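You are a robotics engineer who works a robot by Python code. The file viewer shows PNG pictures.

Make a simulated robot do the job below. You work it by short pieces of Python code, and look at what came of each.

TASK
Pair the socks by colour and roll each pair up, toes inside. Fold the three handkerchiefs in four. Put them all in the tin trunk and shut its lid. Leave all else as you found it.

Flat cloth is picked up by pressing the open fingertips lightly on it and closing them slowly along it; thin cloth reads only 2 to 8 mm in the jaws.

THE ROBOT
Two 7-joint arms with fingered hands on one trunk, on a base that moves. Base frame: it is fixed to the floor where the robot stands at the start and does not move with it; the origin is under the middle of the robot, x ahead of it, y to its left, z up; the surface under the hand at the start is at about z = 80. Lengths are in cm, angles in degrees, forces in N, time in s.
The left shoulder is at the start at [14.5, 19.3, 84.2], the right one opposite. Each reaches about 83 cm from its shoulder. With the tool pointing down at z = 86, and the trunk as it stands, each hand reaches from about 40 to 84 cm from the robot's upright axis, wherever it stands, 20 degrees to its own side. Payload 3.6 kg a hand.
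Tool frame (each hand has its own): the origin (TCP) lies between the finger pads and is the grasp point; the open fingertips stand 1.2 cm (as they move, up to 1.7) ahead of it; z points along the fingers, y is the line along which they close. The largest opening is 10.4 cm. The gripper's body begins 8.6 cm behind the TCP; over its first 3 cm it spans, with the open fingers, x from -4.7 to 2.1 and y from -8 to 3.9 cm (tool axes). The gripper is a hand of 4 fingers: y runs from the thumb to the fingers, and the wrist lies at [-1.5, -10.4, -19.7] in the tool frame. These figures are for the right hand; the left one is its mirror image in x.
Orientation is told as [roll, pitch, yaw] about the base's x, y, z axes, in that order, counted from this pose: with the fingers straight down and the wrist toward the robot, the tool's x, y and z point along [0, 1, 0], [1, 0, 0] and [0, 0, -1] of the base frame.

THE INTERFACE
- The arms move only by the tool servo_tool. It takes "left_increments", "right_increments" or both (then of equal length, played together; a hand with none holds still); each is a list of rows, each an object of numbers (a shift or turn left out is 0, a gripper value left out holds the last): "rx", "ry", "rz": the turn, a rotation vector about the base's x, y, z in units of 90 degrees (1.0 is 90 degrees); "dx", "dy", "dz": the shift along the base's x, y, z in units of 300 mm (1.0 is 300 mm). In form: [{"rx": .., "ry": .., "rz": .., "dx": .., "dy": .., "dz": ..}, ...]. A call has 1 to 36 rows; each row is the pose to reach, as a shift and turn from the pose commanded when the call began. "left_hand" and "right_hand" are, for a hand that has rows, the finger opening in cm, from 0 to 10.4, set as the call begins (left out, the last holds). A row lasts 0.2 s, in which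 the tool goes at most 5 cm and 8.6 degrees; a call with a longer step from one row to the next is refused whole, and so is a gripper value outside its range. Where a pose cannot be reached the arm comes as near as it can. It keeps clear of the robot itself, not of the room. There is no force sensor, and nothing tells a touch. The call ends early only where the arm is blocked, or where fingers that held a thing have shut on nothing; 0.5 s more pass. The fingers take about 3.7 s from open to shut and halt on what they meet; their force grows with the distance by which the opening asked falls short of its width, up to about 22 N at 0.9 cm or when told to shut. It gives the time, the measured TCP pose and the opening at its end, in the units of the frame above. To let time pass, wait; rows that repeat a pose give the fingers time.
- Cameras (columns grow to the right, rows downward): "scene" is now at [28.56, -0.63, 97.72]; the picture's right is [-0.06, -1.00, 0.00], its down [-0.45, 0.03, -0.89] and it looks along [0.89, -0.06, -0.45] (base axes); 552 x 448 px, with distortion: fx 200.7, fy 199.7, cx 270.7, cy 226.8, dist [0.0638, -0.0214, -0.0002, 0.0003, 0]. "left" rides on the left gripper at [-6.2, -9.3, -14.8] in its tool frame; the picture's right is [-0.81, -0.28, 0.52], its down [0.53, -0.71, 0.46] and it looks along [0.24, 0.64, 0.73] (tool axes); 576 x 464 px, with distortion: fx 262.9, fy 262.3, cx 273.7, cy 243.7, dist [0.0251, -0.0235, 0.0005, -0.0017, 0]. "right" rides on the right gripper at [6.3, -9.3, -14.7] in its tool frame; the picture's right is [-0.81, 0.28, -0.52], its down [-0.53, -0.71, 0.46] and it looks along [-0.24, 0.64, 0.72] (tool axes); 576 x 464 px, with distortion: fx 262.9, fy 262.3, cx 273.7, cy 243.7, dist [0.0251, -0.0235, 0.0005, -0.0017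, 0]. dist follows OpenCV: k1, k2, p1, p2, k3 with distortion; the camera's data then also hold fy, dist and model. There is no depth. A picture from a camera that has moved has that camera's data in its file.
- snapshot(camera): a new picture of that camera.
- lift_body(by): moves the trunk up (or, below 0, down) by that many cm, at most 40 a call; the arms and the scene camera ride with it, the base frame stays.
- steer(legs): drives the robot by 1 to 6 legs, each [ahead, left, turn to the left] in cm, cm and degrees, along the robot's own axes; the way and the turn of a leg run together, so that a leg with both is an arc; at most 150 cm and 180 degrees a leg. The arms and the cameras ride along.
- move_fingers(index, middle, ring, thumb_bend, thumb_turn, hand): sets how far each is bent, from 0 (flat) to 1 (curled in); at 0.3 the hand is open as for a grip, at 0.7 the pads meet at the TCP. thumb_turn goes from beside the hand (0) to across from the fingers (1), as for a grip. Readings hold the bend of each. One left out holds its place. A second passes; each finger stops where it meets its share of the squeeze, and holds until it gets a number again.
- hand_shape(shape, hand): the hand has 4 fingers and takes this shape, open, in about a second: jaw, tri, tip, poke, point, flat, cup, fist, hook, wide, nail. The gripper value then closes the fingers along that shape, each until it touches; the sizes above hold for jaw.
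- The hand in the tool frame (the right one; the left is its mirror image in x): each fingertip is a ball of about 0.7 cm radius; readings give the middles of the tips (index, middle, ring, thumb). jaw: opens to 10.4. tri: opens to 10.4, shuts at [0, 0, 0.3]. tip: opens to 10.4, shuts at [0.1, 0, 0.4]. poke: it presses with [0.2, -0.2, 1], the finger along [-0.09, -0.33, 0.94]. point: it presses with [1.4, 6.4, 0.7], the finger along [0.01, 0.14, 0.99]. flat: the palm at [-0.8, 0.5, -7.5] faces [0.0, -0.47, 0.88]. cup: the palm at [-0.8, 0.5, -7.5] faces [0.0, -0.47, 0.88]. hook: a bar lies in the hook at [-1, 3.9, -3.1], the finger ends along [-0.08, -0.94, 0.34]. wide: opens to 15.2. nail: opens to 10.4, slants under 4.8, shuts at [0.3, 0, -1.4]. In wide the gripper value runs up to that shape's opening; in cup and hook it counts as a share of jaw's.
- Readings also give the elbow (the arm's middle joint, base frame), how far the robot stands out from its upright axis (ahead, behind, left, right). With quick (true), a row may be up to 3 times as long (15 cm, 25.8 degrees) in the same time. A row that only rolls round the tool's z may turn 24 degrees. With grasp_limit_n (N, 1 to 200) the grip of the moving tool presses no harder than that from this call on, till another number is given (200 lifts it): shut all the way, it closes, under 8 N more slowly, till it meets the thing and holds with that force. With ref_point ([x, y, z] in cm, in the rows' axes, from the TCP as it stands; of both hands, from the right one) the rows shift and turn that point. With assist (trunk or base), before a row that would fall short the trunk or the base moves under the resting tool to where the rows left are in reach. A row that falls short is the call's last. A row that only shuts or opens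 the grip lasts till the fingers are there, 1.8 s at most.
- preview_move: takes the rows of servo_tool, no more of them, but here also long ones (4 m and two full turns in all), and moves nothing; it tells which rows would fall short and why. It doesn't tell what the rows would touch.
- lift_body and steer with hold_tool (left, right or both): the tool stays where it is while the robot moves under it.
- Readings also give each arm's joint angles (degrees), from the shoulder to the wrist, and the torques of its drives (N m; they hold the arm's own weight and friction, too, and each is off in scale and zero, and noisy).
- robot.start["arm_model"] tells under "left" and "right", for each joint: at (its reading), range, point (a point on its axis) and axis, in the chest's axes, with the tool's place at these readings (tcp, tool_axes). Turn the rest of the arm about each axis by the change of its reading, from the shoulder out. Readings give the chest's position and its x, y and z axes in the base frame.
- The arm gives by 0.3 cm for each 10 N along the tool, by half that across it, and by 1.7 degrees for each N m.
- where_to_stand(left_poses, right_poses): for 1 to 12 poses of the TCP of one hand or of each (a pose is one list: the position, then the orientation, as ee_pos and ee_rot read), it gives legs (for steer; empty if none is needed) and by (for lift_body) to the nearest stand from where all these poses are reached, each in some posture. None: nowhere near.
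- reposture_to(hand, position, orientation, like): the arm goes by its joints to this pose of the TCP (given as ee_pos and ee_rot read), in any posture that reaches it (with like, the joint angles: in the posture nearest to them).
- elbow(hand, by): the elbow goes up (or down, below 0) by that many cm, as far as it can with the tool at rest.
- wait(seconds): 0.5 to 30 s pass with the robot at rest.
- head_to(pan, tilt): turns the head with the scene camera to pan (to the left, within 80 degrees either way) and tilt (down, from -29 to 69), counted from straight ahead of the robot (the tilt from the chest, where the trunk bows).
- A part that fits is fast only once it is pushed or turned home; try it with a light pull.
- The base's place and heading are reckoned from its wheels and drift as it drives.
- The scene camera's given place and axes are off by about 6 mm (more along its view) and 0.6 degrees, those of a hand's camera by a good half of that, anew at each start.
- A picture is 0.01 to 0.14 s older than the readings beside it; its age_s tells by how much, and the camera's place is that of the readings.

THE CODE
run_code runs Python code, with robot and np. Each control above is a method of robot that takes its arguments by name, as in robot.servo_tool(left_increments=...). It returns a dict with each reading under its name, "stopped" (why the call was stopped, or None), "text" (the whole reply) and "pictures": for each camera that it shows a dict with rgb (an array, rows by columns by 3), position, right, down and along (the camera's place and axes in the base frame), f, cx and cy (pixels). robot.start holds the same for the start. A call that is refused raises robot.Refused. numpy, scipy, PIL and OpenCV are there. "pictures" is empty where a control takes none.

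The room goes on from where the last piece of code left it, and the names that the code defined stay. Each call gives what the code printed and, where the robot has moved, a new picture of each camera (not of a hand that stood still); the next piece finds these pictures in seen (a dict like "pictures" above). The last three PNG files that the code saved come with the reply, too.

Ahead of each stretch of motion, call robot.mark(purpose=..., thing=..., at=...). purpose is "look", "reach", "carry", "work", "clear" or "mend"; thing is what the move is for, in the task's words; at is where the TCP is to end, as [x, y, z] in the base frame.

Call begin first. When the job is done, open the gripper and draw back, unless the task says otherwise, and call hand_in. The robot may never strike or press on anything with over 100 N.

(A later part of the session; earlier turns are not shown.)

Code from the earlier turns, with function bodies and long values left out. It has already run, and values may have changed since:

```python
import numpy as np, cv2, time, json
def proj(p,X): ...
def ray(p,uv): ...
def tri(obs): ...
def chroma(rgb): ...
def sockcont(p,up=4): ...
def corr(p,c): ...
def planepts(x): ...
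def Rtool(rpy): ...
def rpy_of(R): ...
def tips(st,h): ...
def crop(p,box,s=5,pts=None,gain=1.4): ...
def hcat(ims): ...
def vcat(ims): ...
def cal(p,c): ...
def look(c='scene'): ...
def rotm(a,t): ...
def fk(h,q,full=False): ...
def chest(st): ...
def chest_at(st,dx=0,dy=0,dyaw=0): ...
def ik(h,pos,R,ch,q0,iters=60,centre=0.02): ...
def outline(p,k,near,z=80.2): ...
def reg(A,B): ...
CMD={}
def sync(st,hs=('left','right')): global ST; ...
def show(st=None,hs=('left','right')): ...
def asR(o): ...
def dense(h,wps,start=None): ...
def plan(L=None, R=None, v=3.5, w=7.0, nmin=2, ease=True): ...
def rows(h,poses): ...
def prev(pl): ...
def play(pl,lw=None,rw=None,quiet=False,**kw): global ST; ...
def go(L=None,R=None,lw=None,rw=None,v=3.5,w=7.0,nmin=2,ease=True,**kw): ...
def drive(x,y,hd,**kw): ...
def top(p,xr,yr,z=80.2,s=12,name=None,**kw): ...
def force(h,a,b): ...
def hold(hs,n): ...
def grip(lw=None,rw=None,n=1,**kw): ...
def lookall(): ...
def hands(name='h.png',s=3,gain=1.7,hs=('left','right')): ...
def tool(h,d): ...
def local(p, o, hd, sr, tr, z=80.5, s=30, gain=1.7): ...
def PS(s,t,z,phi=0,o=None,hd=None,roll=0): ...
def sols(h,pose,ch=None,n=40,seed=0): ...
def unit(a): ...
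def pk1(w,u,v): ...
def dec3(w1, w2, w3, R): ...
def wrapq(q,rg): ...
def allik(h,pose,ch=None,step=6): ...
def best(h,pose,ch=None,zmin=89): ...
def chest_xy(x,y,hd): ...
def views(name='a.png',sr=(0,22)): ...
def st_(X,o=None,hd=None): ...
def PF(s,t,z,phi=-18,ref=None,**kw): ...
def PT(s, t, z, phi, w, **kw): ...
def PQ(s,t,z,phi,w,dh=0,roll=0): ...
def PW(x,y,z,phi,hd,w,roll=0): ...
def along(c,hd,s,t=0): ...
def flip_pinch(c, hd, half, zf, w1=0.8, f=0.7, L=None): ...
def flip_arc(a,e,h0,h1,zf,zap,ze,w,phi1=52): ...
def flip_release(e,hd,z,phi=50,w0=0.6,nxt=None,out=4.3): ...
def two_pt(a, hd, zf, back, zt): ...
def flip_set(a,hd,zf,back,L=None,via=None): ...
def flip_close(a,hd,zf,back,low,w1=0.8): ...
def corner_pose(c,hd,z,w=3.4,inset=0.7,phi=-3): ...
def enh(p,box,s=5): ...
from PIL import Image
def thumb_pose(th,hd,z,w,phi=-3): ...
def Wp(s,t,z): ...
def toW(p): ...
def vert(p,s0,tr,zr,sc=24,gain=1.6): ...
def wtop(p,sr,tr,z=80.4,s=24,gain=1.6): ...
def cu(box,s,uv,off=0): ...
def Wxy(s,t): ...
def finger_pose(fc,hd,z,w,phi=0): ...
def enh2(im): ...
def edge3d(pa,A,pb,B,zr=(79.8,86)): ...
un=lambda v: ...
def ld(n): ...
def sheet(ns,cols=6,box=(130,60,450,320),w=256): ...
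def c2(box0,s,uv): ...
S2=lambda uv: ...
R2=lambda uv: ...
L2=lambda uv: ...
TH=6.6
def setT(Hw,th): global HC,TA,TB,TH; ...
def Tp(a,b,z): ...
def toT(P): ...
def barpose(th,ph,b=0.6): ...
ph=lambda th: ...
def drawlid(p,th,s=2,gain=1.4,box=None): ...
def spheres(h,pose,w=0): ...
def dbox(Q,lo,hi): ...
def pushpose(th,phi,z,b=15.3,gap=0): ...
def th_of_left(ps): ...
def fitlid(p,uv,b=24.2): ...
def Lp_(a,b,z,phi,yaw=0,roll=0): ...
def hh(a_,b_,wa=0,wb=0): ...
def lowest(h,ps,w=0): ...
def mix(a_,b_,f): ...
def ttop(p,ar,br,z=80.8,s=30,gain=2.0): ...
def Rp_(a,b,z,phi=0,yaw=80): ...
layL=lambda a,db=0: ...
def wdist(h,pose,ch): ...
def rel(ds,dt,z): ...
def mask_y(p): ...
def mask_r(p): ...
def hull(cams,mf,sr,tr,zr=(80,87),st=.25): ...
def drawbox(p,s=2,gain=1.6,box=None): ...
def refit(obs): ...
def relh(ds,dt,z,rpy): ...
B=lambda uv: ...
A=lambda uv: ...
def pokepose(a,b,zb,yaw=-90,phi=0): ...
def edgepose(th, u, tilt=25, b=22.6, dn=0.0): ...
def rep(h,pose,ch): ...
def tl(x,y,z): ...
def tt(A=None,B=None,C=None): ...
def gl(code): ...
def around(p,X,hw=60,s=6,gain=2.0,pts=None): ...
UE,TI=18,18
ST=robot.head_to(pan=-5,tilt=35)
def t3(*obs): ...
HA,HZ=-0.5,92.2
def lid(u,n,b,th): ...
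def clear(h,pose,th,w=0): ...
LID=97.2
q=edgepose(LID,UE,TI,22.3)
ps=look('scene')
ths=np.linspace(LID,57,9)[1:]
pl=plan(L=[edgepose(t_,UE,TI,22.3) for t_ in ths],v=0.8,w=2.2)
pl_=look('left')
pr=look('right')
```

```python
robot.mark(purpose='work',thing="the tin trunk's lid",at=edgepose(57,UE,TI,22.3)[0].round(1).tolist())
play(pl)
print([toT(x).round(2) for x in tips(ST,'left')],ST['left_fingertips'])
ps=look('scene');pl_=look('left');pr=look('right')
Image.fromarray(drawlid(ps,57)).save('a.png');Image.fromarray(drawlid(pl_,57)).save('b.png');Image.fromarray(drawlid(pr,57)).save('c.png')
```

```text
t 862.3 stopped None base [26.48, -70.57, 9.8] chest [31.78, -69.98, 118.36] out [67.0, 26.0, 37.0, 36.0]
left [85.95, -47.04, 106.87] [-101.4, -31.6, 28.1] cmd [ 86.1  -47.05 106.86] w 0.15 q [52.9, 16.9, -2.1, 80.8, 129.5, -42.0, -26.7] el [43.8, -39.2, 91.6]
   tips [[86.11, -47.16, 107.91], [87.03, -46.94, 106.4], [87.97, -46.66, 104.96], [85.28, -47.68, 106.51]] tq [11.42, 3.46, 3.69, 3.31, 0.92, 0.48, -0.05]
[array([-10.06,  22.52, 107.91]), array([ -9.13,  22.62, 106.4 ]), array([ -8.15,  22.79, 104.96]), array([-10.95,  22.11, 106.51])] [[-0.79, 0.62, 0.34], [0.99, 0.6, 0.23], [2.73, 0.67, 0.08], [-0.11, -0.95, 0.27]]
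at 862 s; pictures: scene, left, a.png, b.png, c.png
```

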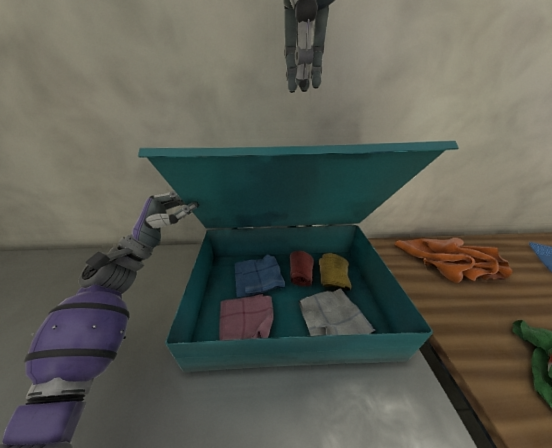

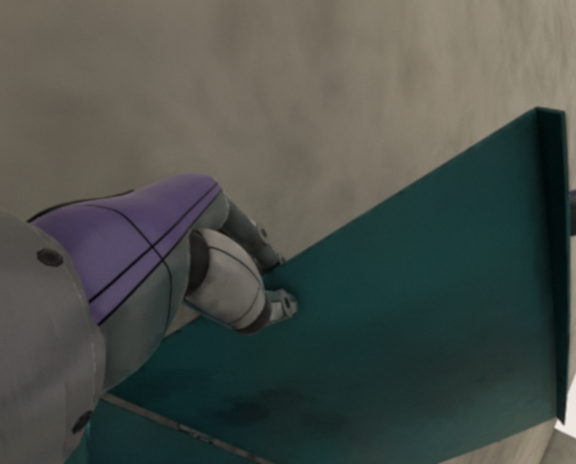

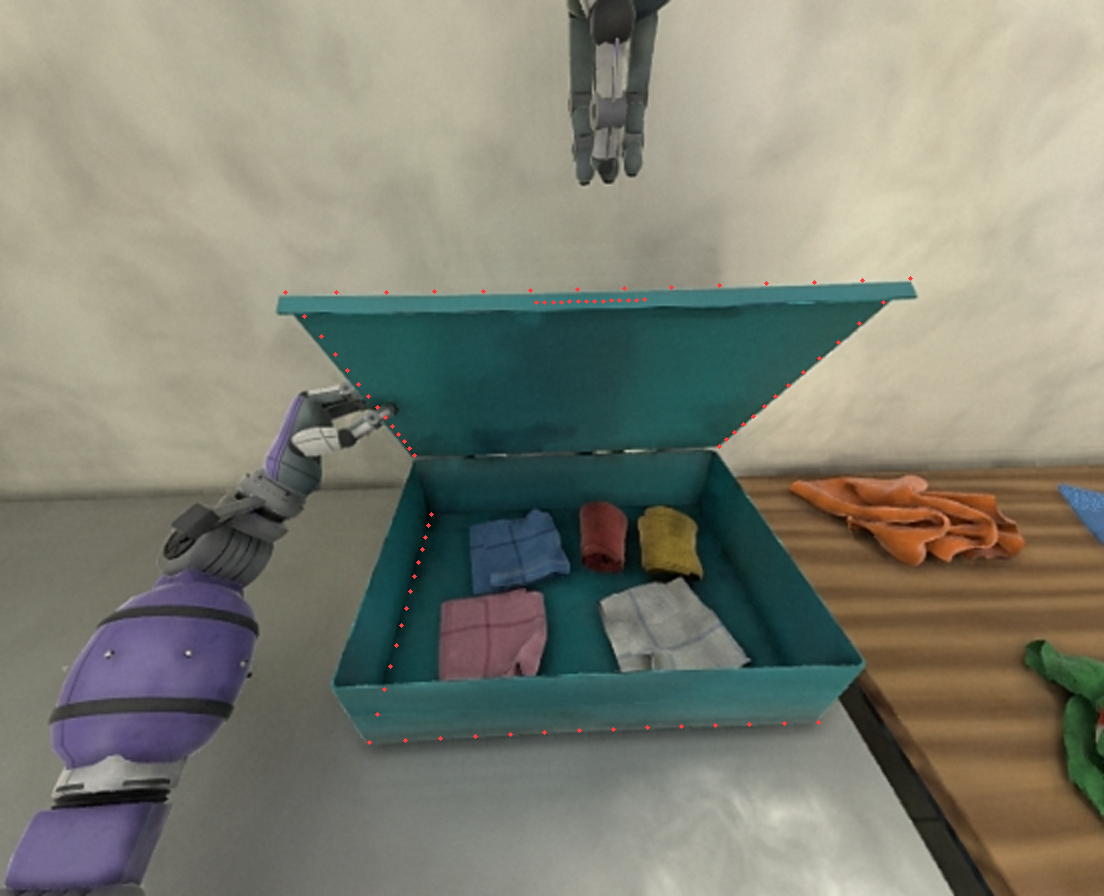

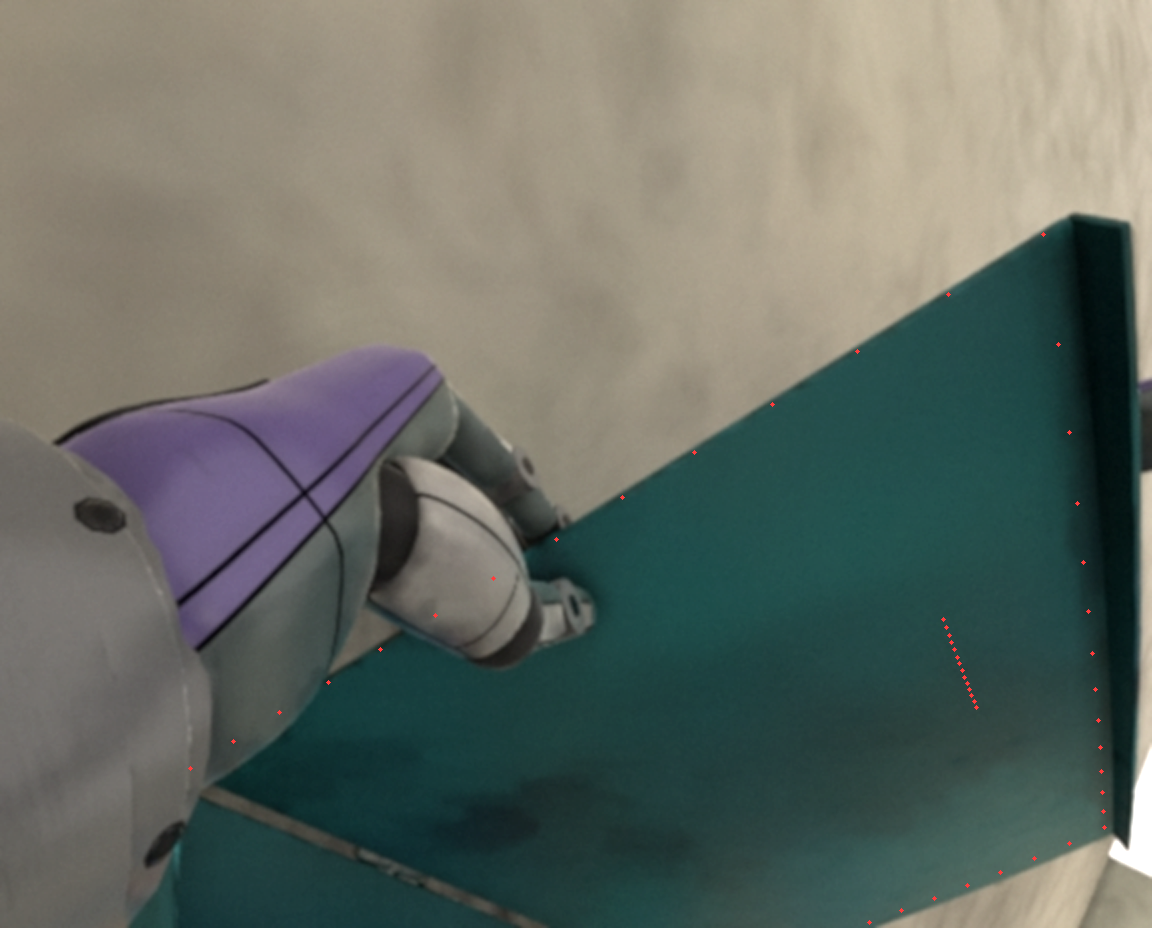

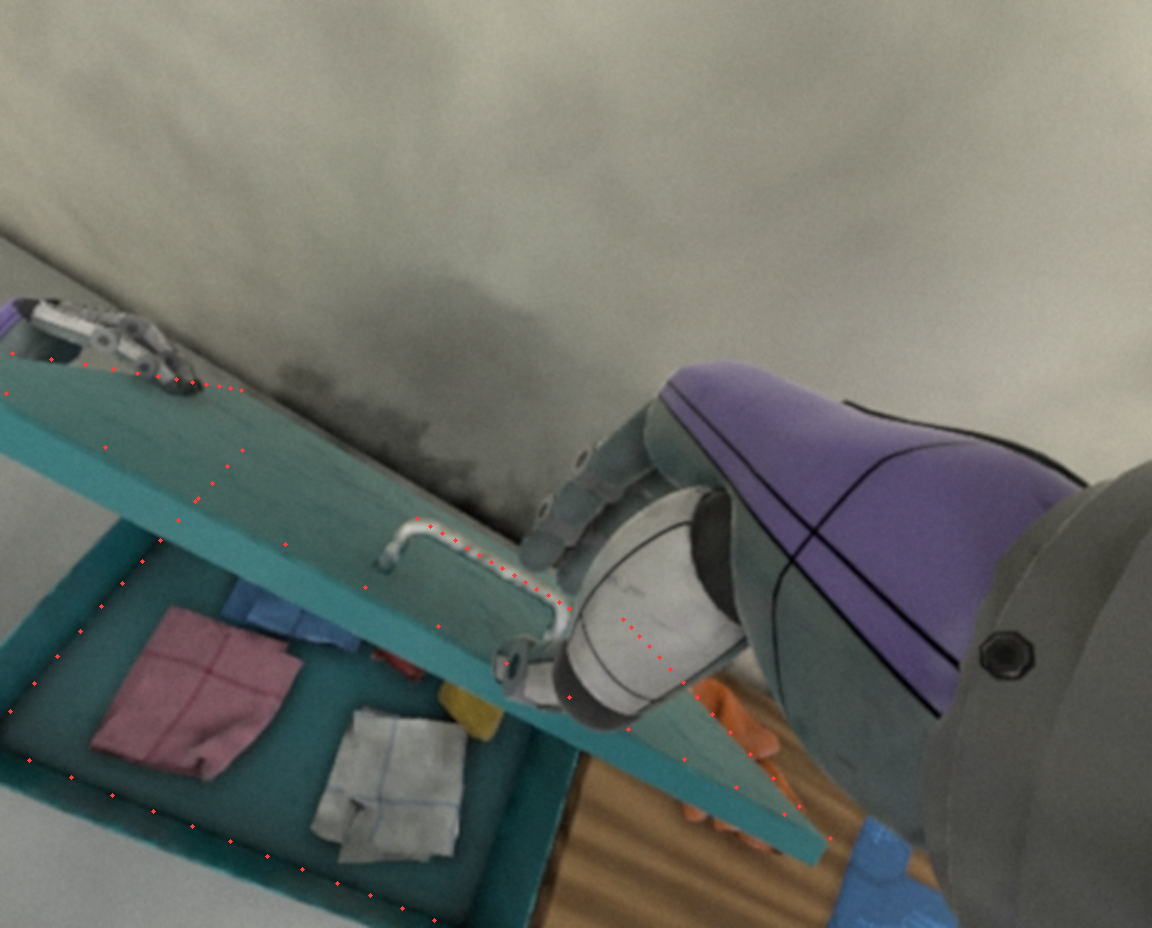

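```python
for X in (t3((ps,(279,297)),(pl_,(1073,214))),t3((ps,(911,282)),(pl_,(1113,836)),(pr,(829,843)))):
    q_=toT(X);print('  radius',np.hypot(q_[0]-HA,q_[2]-HZ).round(2),'angle',(np.degrees(np.arctan2(q_[2]-HZ,HA-q_[0]))-0.4).round(2))
pr1=pr
PH=5
qb=barpose(56.2,PH,0.9);print(toT(qb[0]))
robot.mark(purpose='reach',thing="the lid's handle",at=qb[0].round(1).tolist())
pre=(qb[0]+np.array([0,0,5.2])+0.8*TA,qb[1])
pl=plan(R=[pre],v=1.5,w=4);print([clear('right',x,56.2,2.4)['lid'] for x in pl['right']])
if prev(pl): play(pl)
pr=look('right')
bx=(170,230,330,370)
pts_=np.array([lid(30.6,3.6,b_,56.2) for b_ in(-5,0,5)])
Image.fromarray(crop(pr1,bx,6,gain=1.6)).save('a.png');Image.fromarray(crop(pr,(150,210,350,400),5,gain=1.6)).save('b.png')
print(proj(pr1,pts_),proj(pr,pts_))
```

```text
[-19.83  24.56 121.28] [0.14 0.14]
[-19.6  -24.22 121.25] [0.13 0.27 0.2 ]
  radius 34.92 angle 55.98
  radius 34.77 angle 56.27
[-14.68121904   0.9        117.89696433]
[7.0, 6.4, 5.3, 4.4, 3.7, 3.3, 3.3, 3.4]
8 rows: every row is in reach
right fingertips at the last pose, as now bent (base frame): [[86.7, -68.2, 122.4], [86.9, -69.9, 122.5], [87.2, -71.6, 122.9], [83.0, -69.2, 123.0]]
t 864.2 stopped None base [26.48, -70.57, 9.8] chest [31.76, -69.99, 118.45] out [67.0, 26.0, 37.0, 37.0]
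right [84.94, -69.02, 123.11] [-0.1, 4.9, 6.9] cmd [ 84.94 -69.08 123.1 ] w 2.38 q [143.6, 25.1, -80.5, 77.5, 82.1, -96.9, 54.0] el [64.6, -94.6, 130.9]
   tips [[86.73, -68.2, 122.44], [87.01, -69.87, 122.5], [87.16, -71.57, 122.92], [82.94, -69.28, 123.05]] tq [16.19, -0.6, 5.66, -1.13, -0.32, 0.43, 0.05]
[[282.54732443 307.00494859]
 [245.95438947 285.58912102]
 [206.11333643 262.37293027]] [[299.75378028 352.58157301]
 [249.90321469 325.15349183]
 [193.85703121 294.55346927]]
at 864 s; pictures: scene, right, a.png, b.png
```

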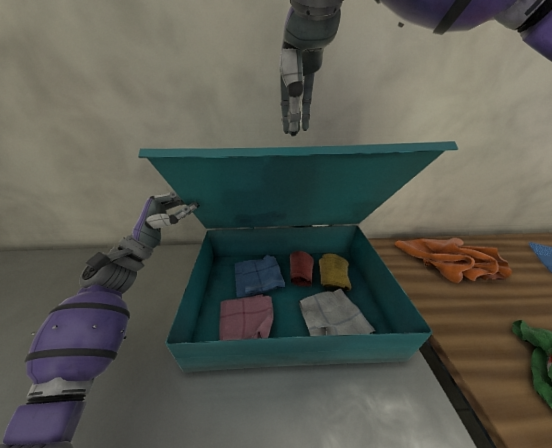

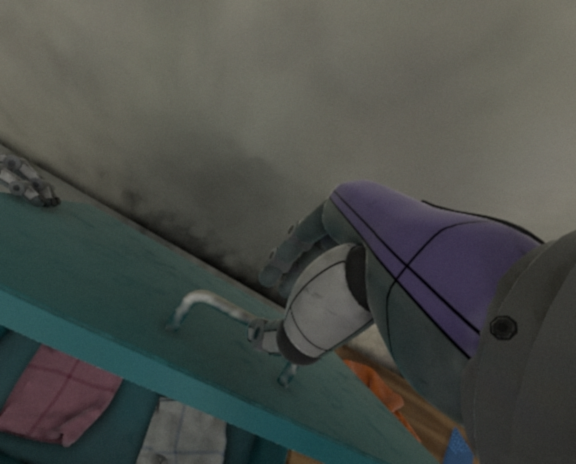

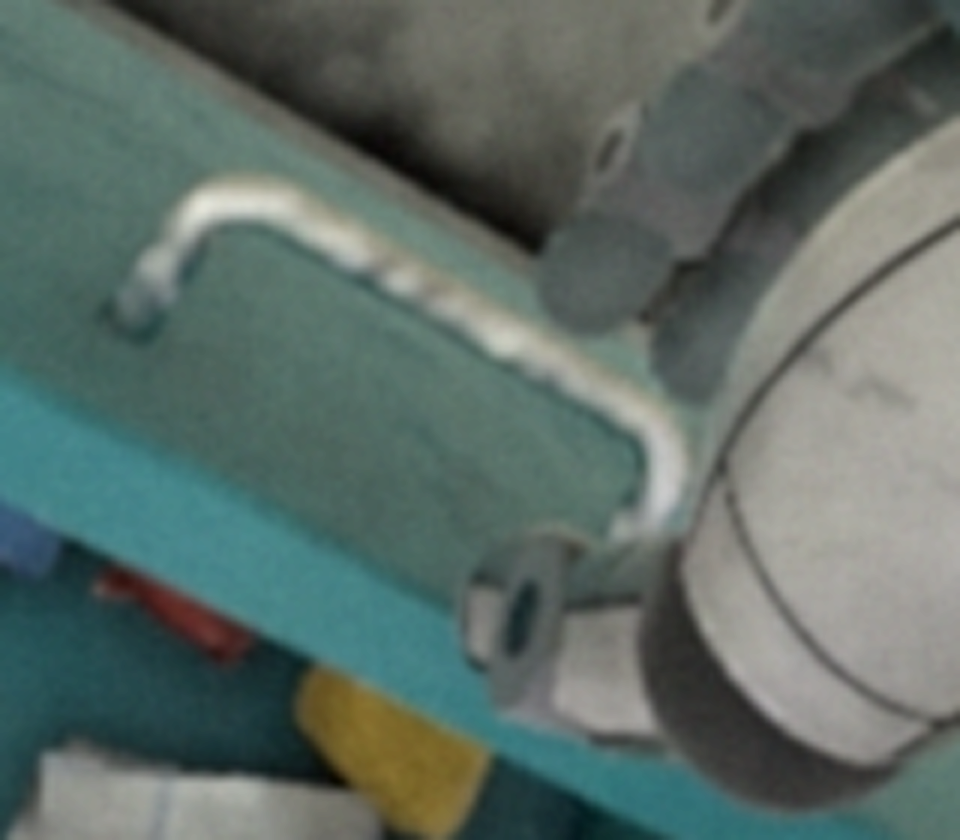

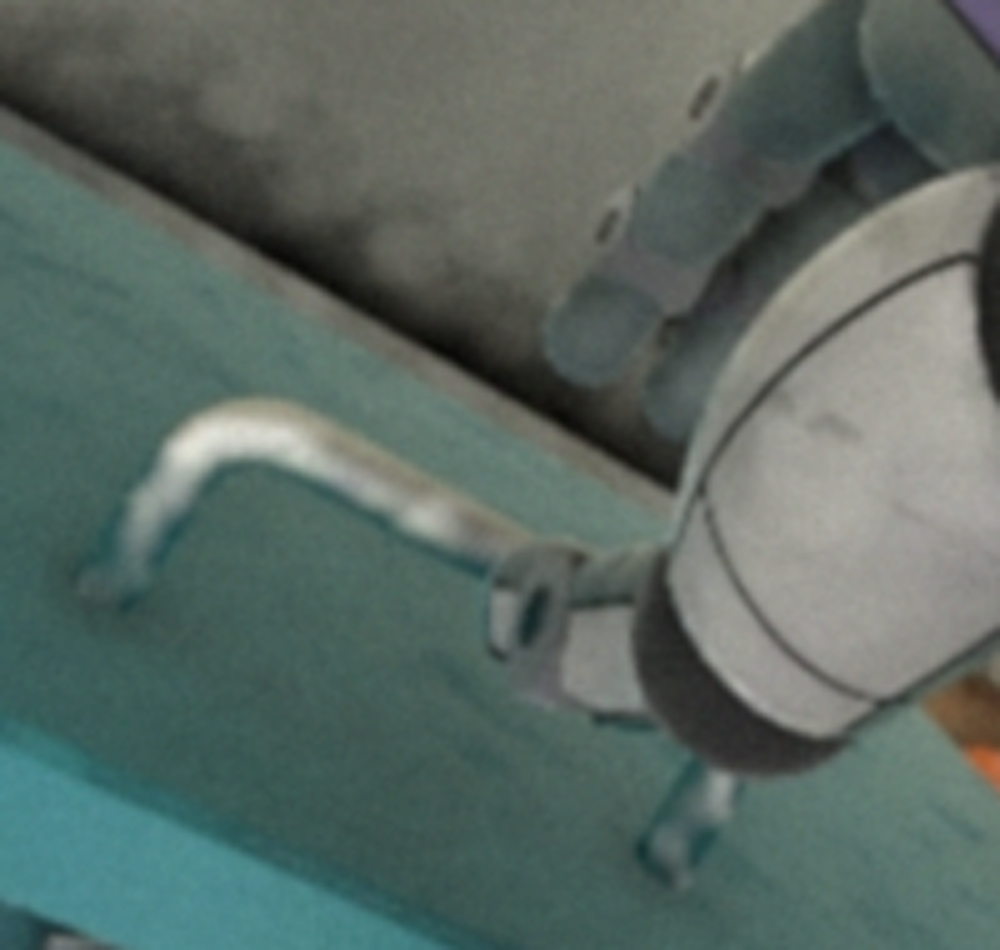

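```python
from scipy.optimize import least_squares
obs=[(pr1,cu((170,230),6,uv)) for uv in[(280,213),(440,298),(600,392)]]+[(pr,cu((150,210),5,uv)) for uv in[(300,442),(400,495),(480,540)]]
def lres(P_):
    out=[]
    for p_,uv in obs:
        d=ray(p_,uv)[0];n_=np.cross(d,TB);n_/=np.linalg.norm(n_);out.append((P_-p_['position'])@n_)
    return np.array(out)
s1=least_squares(lambda x:lres(Tp(x[0],0,x[1])),[-14.6,119]);print('free',s1.x.round(2),s1.fun.round(2))
s2=least_squares(lambda x:lres(lid(30.6,3.6,0,x[0])),[56]);print('angle',s2.x.round(2),s2.fun.round(2),toT(lid(30.6,3.6,0,s2.x[0])).round(2))
print('model 56.1',toT(lid(30.6,3.6,0,56.1)).round(2),lres(lid(30.6,3.6,0,56.1)).round(2))
X,e=tri([(pr1,cu((170,230),6,(135,315))),(pr,cu((150,210),5,(108,590)))]);print('foot',toT(X).round(2),e,'model',toT(lid(30.6,.65,5,56.1)).round(2))
print(proj(pr,lid(30.6,.65,5,56.1)),cu((150,210),5,(108,590)),proj(pr,lid(30.6,.65,-5,56.1)),cu((150,210),5,(668,860)))
```

```text
free [-14.52 119.81] [ 0.09 -0.04 -0.04  0.01 -0.01 -0.  ]
angle [56.88] [ 0.07 -0.06 -0.07  0.03  0.01  0.02] [-14.26   0.   119.16]
model 56.1 [-14.63   0.   118.97] [-0.34 -0.48 -0.48 -0.38 -0.4  -0.39]
foot [-17.58   5.3  120.35] [0.02 0.02] model [-17.08   5.   117.32]
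[[171.0939015  329.35756833]] (171.2, 327.6) [[280.47651087 384.04344813]] (283.2, 381.6)
at 864 s; pictures: none, as the robot has not moved
```

```python
Rb=Rtool([0,PH,TH]);Bc=Tp(-14.45,0.9,119.05)
qg=(Bc+Rb[:,2]*1.0+Rb[:,1]*0.3,Rb);print(clear('right',qg,56.4,2.4))
go(R=[(qg[0]-Rb[:,2]*2.5,Rb),qg],v=0.9,w=4)
pr=look('right');Image.fromarray(crop(pr,(150,180,350,400),4,gain=1.6)).save('a.png')
print(ST['right_fingertips'],ST['left_fingertips'],ST['left_ee_pos'],ST['left_joint torques'])
```

```text
{'lid': 0.1, 'i': 16, 'box': 27.2, 'j': 2, 'wall': 16.4}
t 866.2 stopped None base [26.48, -70.57, 9.8] chest [31.76, -69.99, 118.44] out [67.0, 26.0, 37.0, 39.0]
right [84.61, -69.04, 118.05] [-0.1, 4.9, 6.9] cmd [ 84.59 -69.13 118.03] w 2.38 q [138.5, 28.7, -81.3, 86.4, 79.1, -94.1, 59.2] el [65.3, -96.3, 128.21]
   tips [[86.4, -68.22, 117.38], [86.68, -69.89, 117.44], [86.83, -71.59, 117.86], [82.61, -69.3, 117.99]] tq [16.13, -0.63, 6.22, -1.11, -0.46, 0.32, 0.07]
[[0.6, 1.93, 0.51], [-1.09, 2.0, 0.44], [-2.8, 1.91, 0.03], [-0.02, -2.0, 0.23]] [[-0.67, 0.48, 0.31], [0.99, 0.6, 0.23], [2.7, 0.63, 0.01], [-0.11, -0.95, 0.27]] [85.97, -47.04, 106.85] [10.52, 3.72, 3.42, 3.49, 0.93, 0.6, -0.03]
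at 866 s; pictures: scene, right, a.png
```

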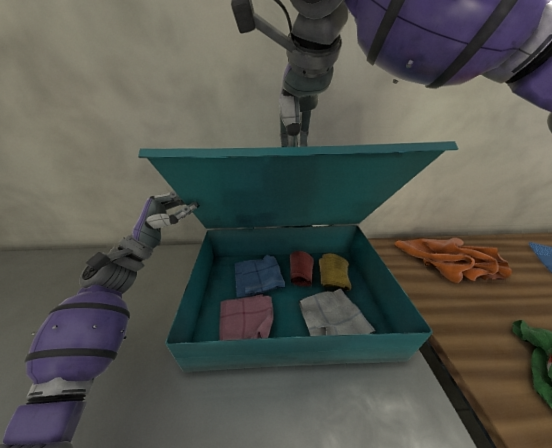

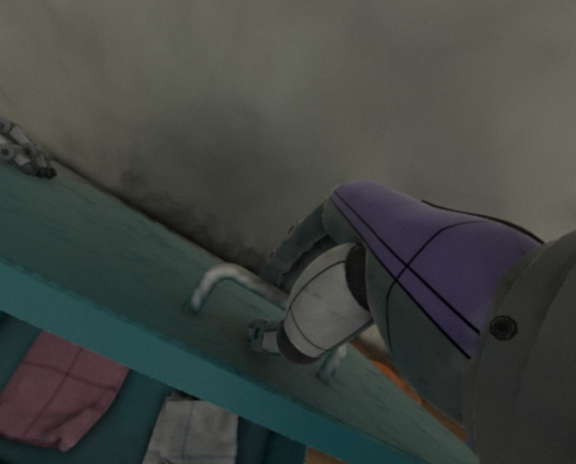

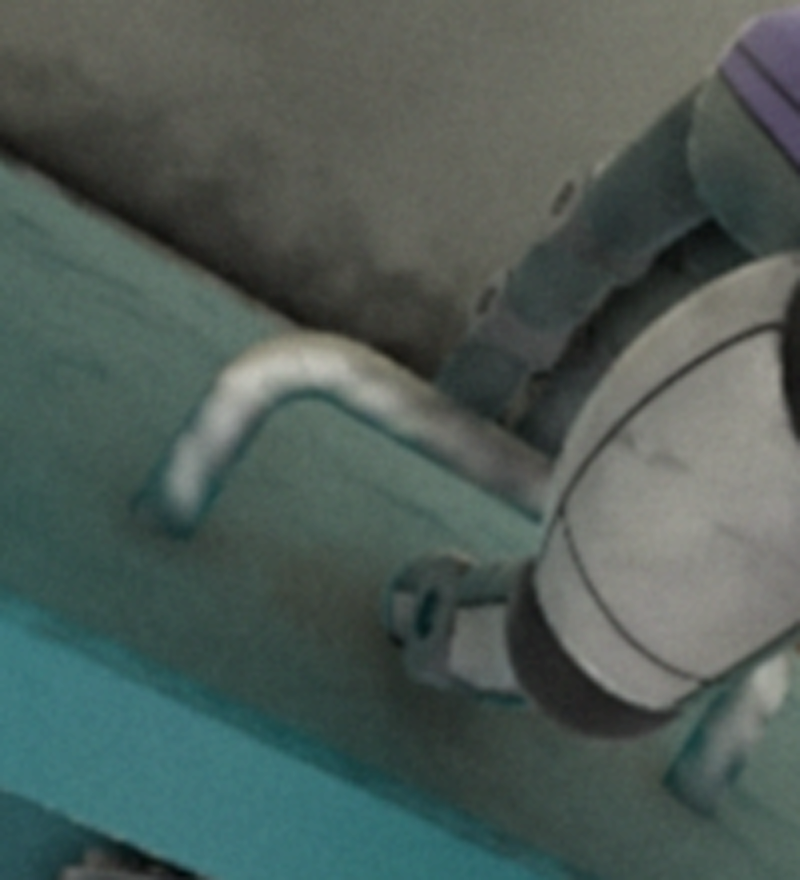

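```python
obs+=[(pr,cu((150,180),4,uv)) for uv in[(370,385),(450,432),(520,478)]]
s1=least_squares(lambda x:lres(Tp(x[0],0,x[1])),[-14.6,119]);print('free',s1.x.round(2),s1.fun.round(2))
s2=least_squares(lambda x:lres(lid(30.6,3.6,0,x[0]))[-3:],[56]);print('angle',s2.x.round(2),toT(lid(30.6,3.6,0,s2.x[0])).round(2),(Rb.T@(lid(30.6,3.6,0,s2.x[0])-CMD['right'][0])).round(2))
grip(rw=0,n=1,grasp_limit_n=200)
print(ST['right_fingertips'],ST['left_fingertips'],ST['left_ee_pos'],ST['left_joint torques'])
pr=look('right');Image.fromarray(crop(pr,(150,180,350,400),4,gain=1.6,pts=tips(ST,'right'))).save('a.png')
```

```text
free [-14.41 119.52] [ 0.08 -0.05 -0.06  0.02 -0.01  0.   -0.01 -0.02  0.04]
angle [56.94] [-14.24   0.   119.17] [-0.9  -0.1  -1.14]
t 867.7 stopped None base [26.48, -70.57, 9.8] chest [31.75, -69.99, 118.44] out [67.0, 26.0, 37.0, 39.0]
right [84.57, -69.03, 118.07] [-0.1, 4.9, 6.9] cmd [ 84.59 -69.13 118.03] w 0.0 q [138.6, 28.6, -81.3, 86.4, 79.2, -94.1, 59.2] el [65.3, -96.3, 128.21]
   tips [[84.9, -68.39, 117.63], [84.97, -70.1, 117.8], [85.1, -71.77, 117.99], [83.74, -69.19, 117.88]] tq [16.56, -0.61, 6.24, -1.2, -0.61, 0.42, 0.06]
[[0.6, 0.44, 0.4], [-1.11, 0.29, 0.25], [-2.78, 0.2, 0.07], [-0.06, -0.82, 0.26]] [[-0.51, 0.6, 0.45], [1.04, 0.59, 0.32], [2.74, 0.74, 0.12], [-0.07, -0.83, 0.28]] [85.96, -47.03, 106.9] [10.92, 3.22, 3.06, 3.33, 0.78, 0.48, 0.02]
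at 868 s; pictures: scene, right, a.png
```

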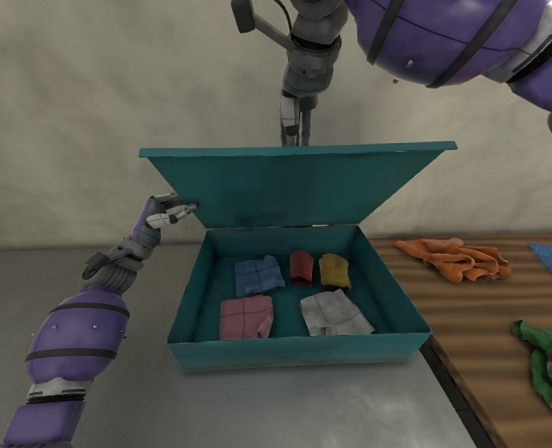

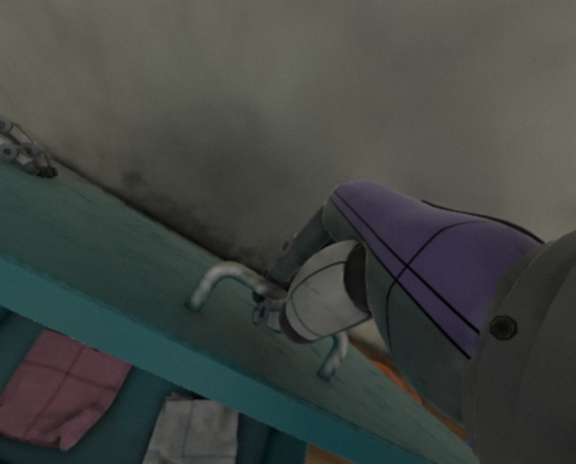

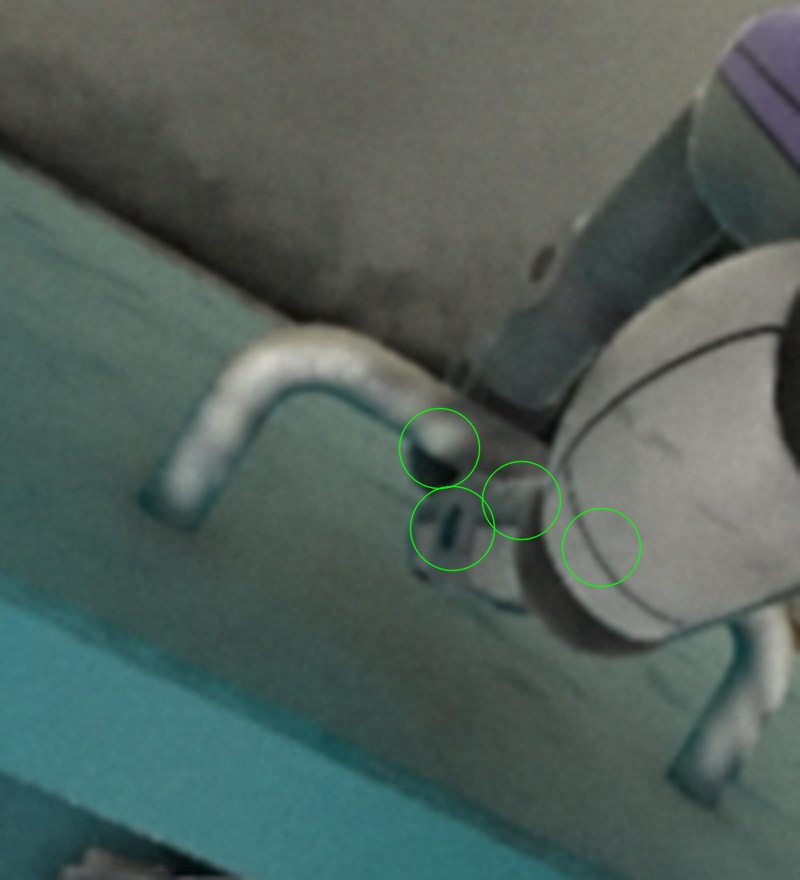

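```python
robot.mark(purpose='clear',thing="the tin trunk's lid",at=Tp(-24,40,108).round(1).tolist())
grip(lw=2.8,n=1,grasp_limit_n=200)
print(ST['right_fingertips'],ST['right_ee_pos'],ST['right_joint torques'])
ps=look('scene');pl_=look('left');pr=look('right')
for X in (t3((ps,(279,297)),(pl_,(1073,214))),): pass
Image.fromarray(hcat([crop(pr,(150,180,350,400),3,gain=1.6),crop(pl_,(200,190,400,410),3,gain=1.6)])).save('a.png')
Image.fromarray(drawlid(ps,56)).save('b.png')
```

```text
t 869.1 stopped None base [26.48, -70.57, 9.8] chest [31.79, -69.96, 118.44] out [68.0, 26.0, 37.0, 39.0]
left [86.1, -46.93, 106.9] [-101.5, -31.2, 28.2] cmd [ 86.1  -47.05 106.86] w 2.76 q [52.9, 17.0, -2.2, 80.6, 129.5, -41.8, -26.5] el [43.9, -39.1, 91.8]
   tips [[87.46, -46.46, 108.53], [88.46, -46.37, 107.11], [89.3, -45.8, 105.62], [84.53, -48.08, 105.83]] tq [10.89, 3.5, 1.92, 4.07, 0.81, -0.15, -0.01]
[[0.73, 0.28, 0.4], [-1.12, -0.1, 0.33], [-2.79, -0.02, -0.03], [-0.01, -0.34, 0.07]] [84.61, -68.99, 117.98] [17.96, -1.12, 6.86, -1.91, -0.85, 0.53, 0.02]
[-19.62  24.7  121.29] [0.14 0.14]
at 869 s; pictures: scene, left, a.png, b.png
```

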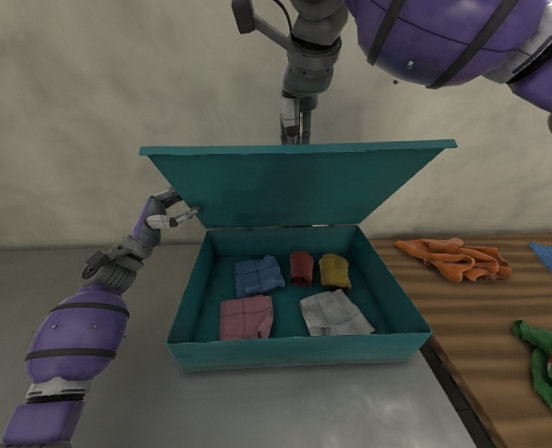

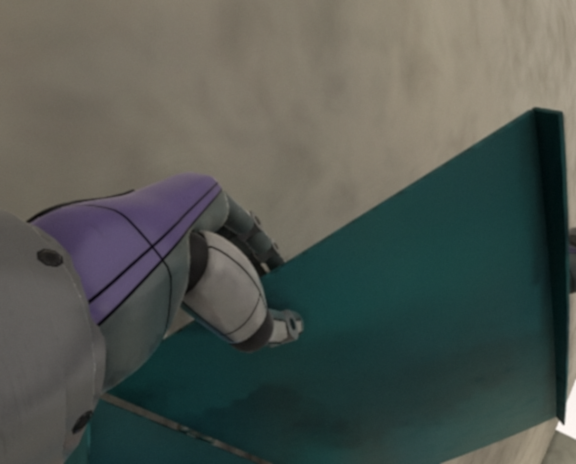

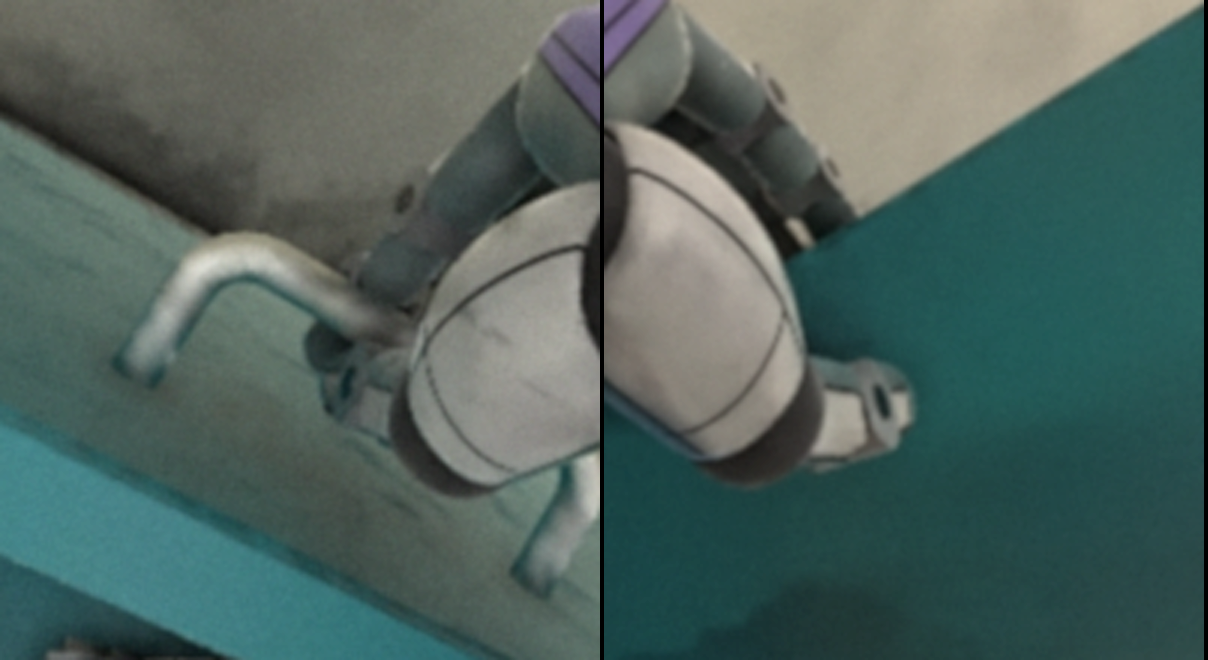

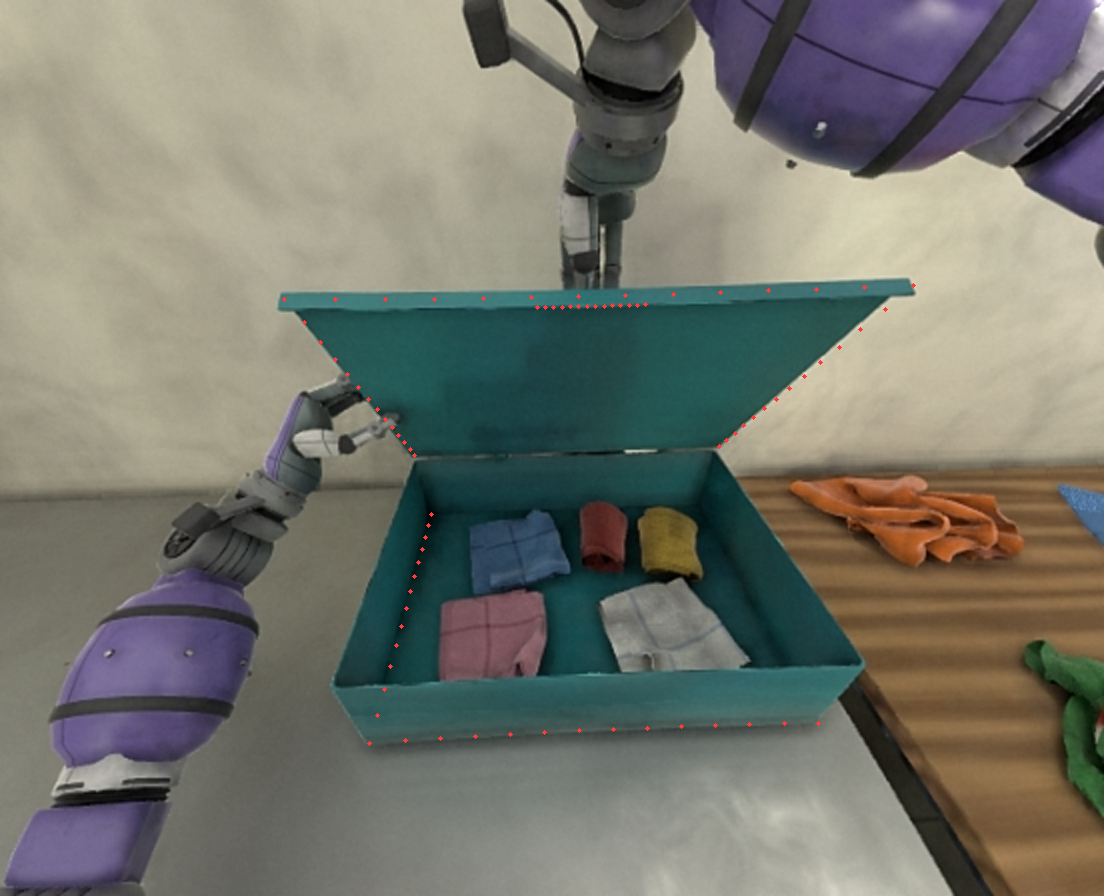

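```python
DEEP=1.2
ch0=chest(ST)
print(toT(barpose(57,5,0.9)[0]).round(2),toT(CMD['right'][0]).round(2))
for th in(40,20,0):
    print(th,[(p_,rep('right',barpose(th,p_,0.9),ch0)) for p_ in(-5,0,5,10)])
thl=np.linspace(57,0,11)[1:]
Rarc=[barpose(t_,5,0.9) for t_ in thl]
L1=edgepose(57,UE,TI,29.5)
Lend=(Tp(-27,38,107),edgepose(100,UE,TI)[1])
plA=plan(L=[L1],v=2.0,w=5,ease=False);prev(plA)
keep=CMD['left'];CMD['left']=L1
plB=plan(L=[mix(L1,Lend,min(1,(k_+1)/6)) for k_ in range(10)],R=Rarc,v=1.5,w=4);CMD['left']=keep
full={'left':plA['left']+plB['left'],'right':[CMD['right']]*len(plA['left'])+plB['right']}
prev(full)
thr=[np.degrees(np.arctan2(toT(b_[0]-b_[1][:,2]*DEEP)[2]-HZ,HA-toT(b_[0]-b_[1][:,2]*DEEP)[0]))-6.07 for b_ in full['right']]
print([(round(t_,1),clear('left',a_,t_,2.8)['lid'],clear('left',a_,t_,2.8)['box'],clear('right',b_,t_,-.5)['lid']) for a_,b_,t_ in zip(full['left'],full['right'],thr)])
```

```text
[-14.31   0.9  117.99] [-14.24   0.9  118.03]
40 [(-5, '36/27'), (0, '37/26'), (5, '39/25'), (10, '41/23')]
20 [(-5, '28/26'), (0, '29/27'), (5, '31/28'), (10, '33/28')]
0 [(-5, '25/28'), (0, '26/30'), (5, '28/32'), (10, '29/34')]
4 rows: every row is in reach
left fingertips at the last pose, as now bent (base frame): [[86.7, -39.4, 108.5], [87.6, -39.3, 107.1], [88.4, -38.8, 105.6], [83.7, -41.0, 105.7]]
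27 rows: every row is in reach
left fingertips at the last pose, as now bent (base frame): [[69.6, -33.3, 107.2], [69.3, -33.3, 105.5], [68.9, -33.0, 103.9], [65.6, -35.0, 107.3]]
right fingertips at the last pose, as now bent (base frame): [[68.4, -70.3, 93.8], [68.3, -72.1, 94.0], [68.5, -73.8, 94.2], [68.0, -71.1, 94.1]]
[(np.float64(57.2), 1.1, 11.2, 0.9), (np.float64(57.2), 1.5, 12.3, 0.9), (np.float64(57.2), 2.6, 13.0, 0.9), (np.float64(57.2), 4.2, 13.8, 0.9), (np.float64(56.2), 4.4, 13.9, 0.9), (np.float64(54.2), 4.9, 14.3, 0.9), (np.float64(51.5), 5.5, 14.5, 0.8), (np.float64(48.8), 6.2, 14.7, 0.8), (np.float64(46.1), 6.7, 14.9, 0.8), (np.float64(43.4), 7.3, 15.2, 0.7), (np.float64(40.7), 7.9, 15.4, 0.7), (np.float64(38.0), 8.4, 15.7, 0.7), (np.float64(35.3), 9.0, 16.0, 0.7), (np.float64(32.6), 9.6, 16.4, 0.7), (np.float64(29.9), 10.2, 16.8, 0.7), (np.float64(27.4), 10.9, 17.2, 0.7), (np.float64(25.3), 11.6, 17.6, 0.7), (np.float64(22.6), 12.2, 17.9, 0.7), (np.float64(19.8), 12.7, 17.9, 0.7), (np.float64(17.0), 13.3, 17.9, 0.7), (np.float64(14.2), 14.0, 17.9, 0.7), (np.float64(11.4), 14.5, 17.9, 0.7), (np.float64(8.6), 15.1, 17.9, 0.7), (np.float64(5.8), 15.8, 17.9, 0.7), (np.float64(2.9), 16.5, 17.9, 0.6), (np.float64(1.0), 17.0, 17.9, 0.6), (np.float64(-0.0), 17.3, 17.9, 0.6)]
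at 869 s; pictures: scene
```

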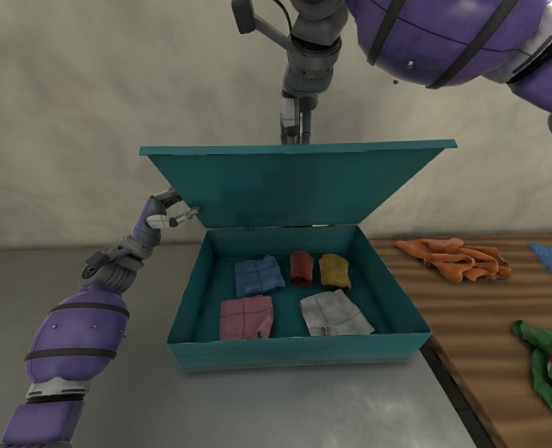

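```python
robot.mark(purpose='work',thing="the tin trunk's lid",at=Rarc[-1][0].round(1).tolist())
Lend=(Tp(-26,38,112),edgepose(100,UE,TI)[1])
keep=CMD['left'];CMD['left']=L1
plB=plan(L=[mix(L1,Lend,min(1,(k_+1)/6)) for k_ in range(10)],R=Rarc,v=1.4,w=4);CMD['left']=keep
full={'left':plA['left']+plB['left'],'right':[CMD['right']]*len(plA['left'])+plB['right']}
if prev(full): play(full)
print(ST['right_fingertips'])
ps=look('scene');pl_=look('left');pr=look('right')
Image.fromarray(drawlid(ps,0)).save('a.png');Image.fromarray(drawlid(pl_,0)).save('b.png');Image.fromarray(drawlid(pr,0)).save('c.png')
```

```text
29 rows: every row is in reach
left fingertips at the last pose, as now bent (base frame): [[70.6, -33.2, 112.2], [70.3, -33.2, 110.5], [69.9, -32.8, 108.9], [66.6, -34.9, 112.3]]
right fingertips at the last pose, as now bent (base frame): [[68.4, -70.3, 93.8], [68.3, -72.1, 94.0], [68.5, -73.8, 94.2], [68.0, -71.1, 94.1]]
t 875.1 stopped None base [26.48, -70.57, 9.8] chest [31.71, -69.98, 118.61] out [52.0, 26.0, 58.0, 44.0]
left [68.38, -33.64, 111.98] [-86.7, 9.2, 25.5] cmd [ 68.41 -33.73 112.  ] w 2.79 q [-7.4, 70.4, 39.3, 115.8, 132.6, -30.7, 39.8] el [21.9, -21.7, 109.2]
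   tips [[70.47, -33.08, 112.22], [70.24, -33.12, 110.5], [69.84, -32.69, 108.79], [66.54, -34.83, 112.35]] tq [4.51, 8.89, 6.95, 0.64, 0.49, 0.38, -0.04]
right [68.06, -71.06, 94.05] [-0.1, 5.0, 7.0] cmd [ 68.24 -71.12  94.2 ] w 0.0 q [117.0, 40.2, -96.7, 137.0, 53.2, -91.4, 100.7] el [65.2, -101.9, 117.2]
   tips [[68.05, -70.33, 93.67], [68.07, -72.19, 93.73], [68.17, -73.79, 94.19], [67.71, -71.18, 94.0]] tq [14.79, 0.21, 7.37, -0.89, -1.7, -0.32, 0.16]
[[0.73, 0.11, 0.37], [-1.12, -0.1, 0.33], [-2.72, -0.23, -0.12], [-0.08, -0.36, 0.08]]
at 875 s; pictures: scene, right, left, a.png, b.png, c.png
```

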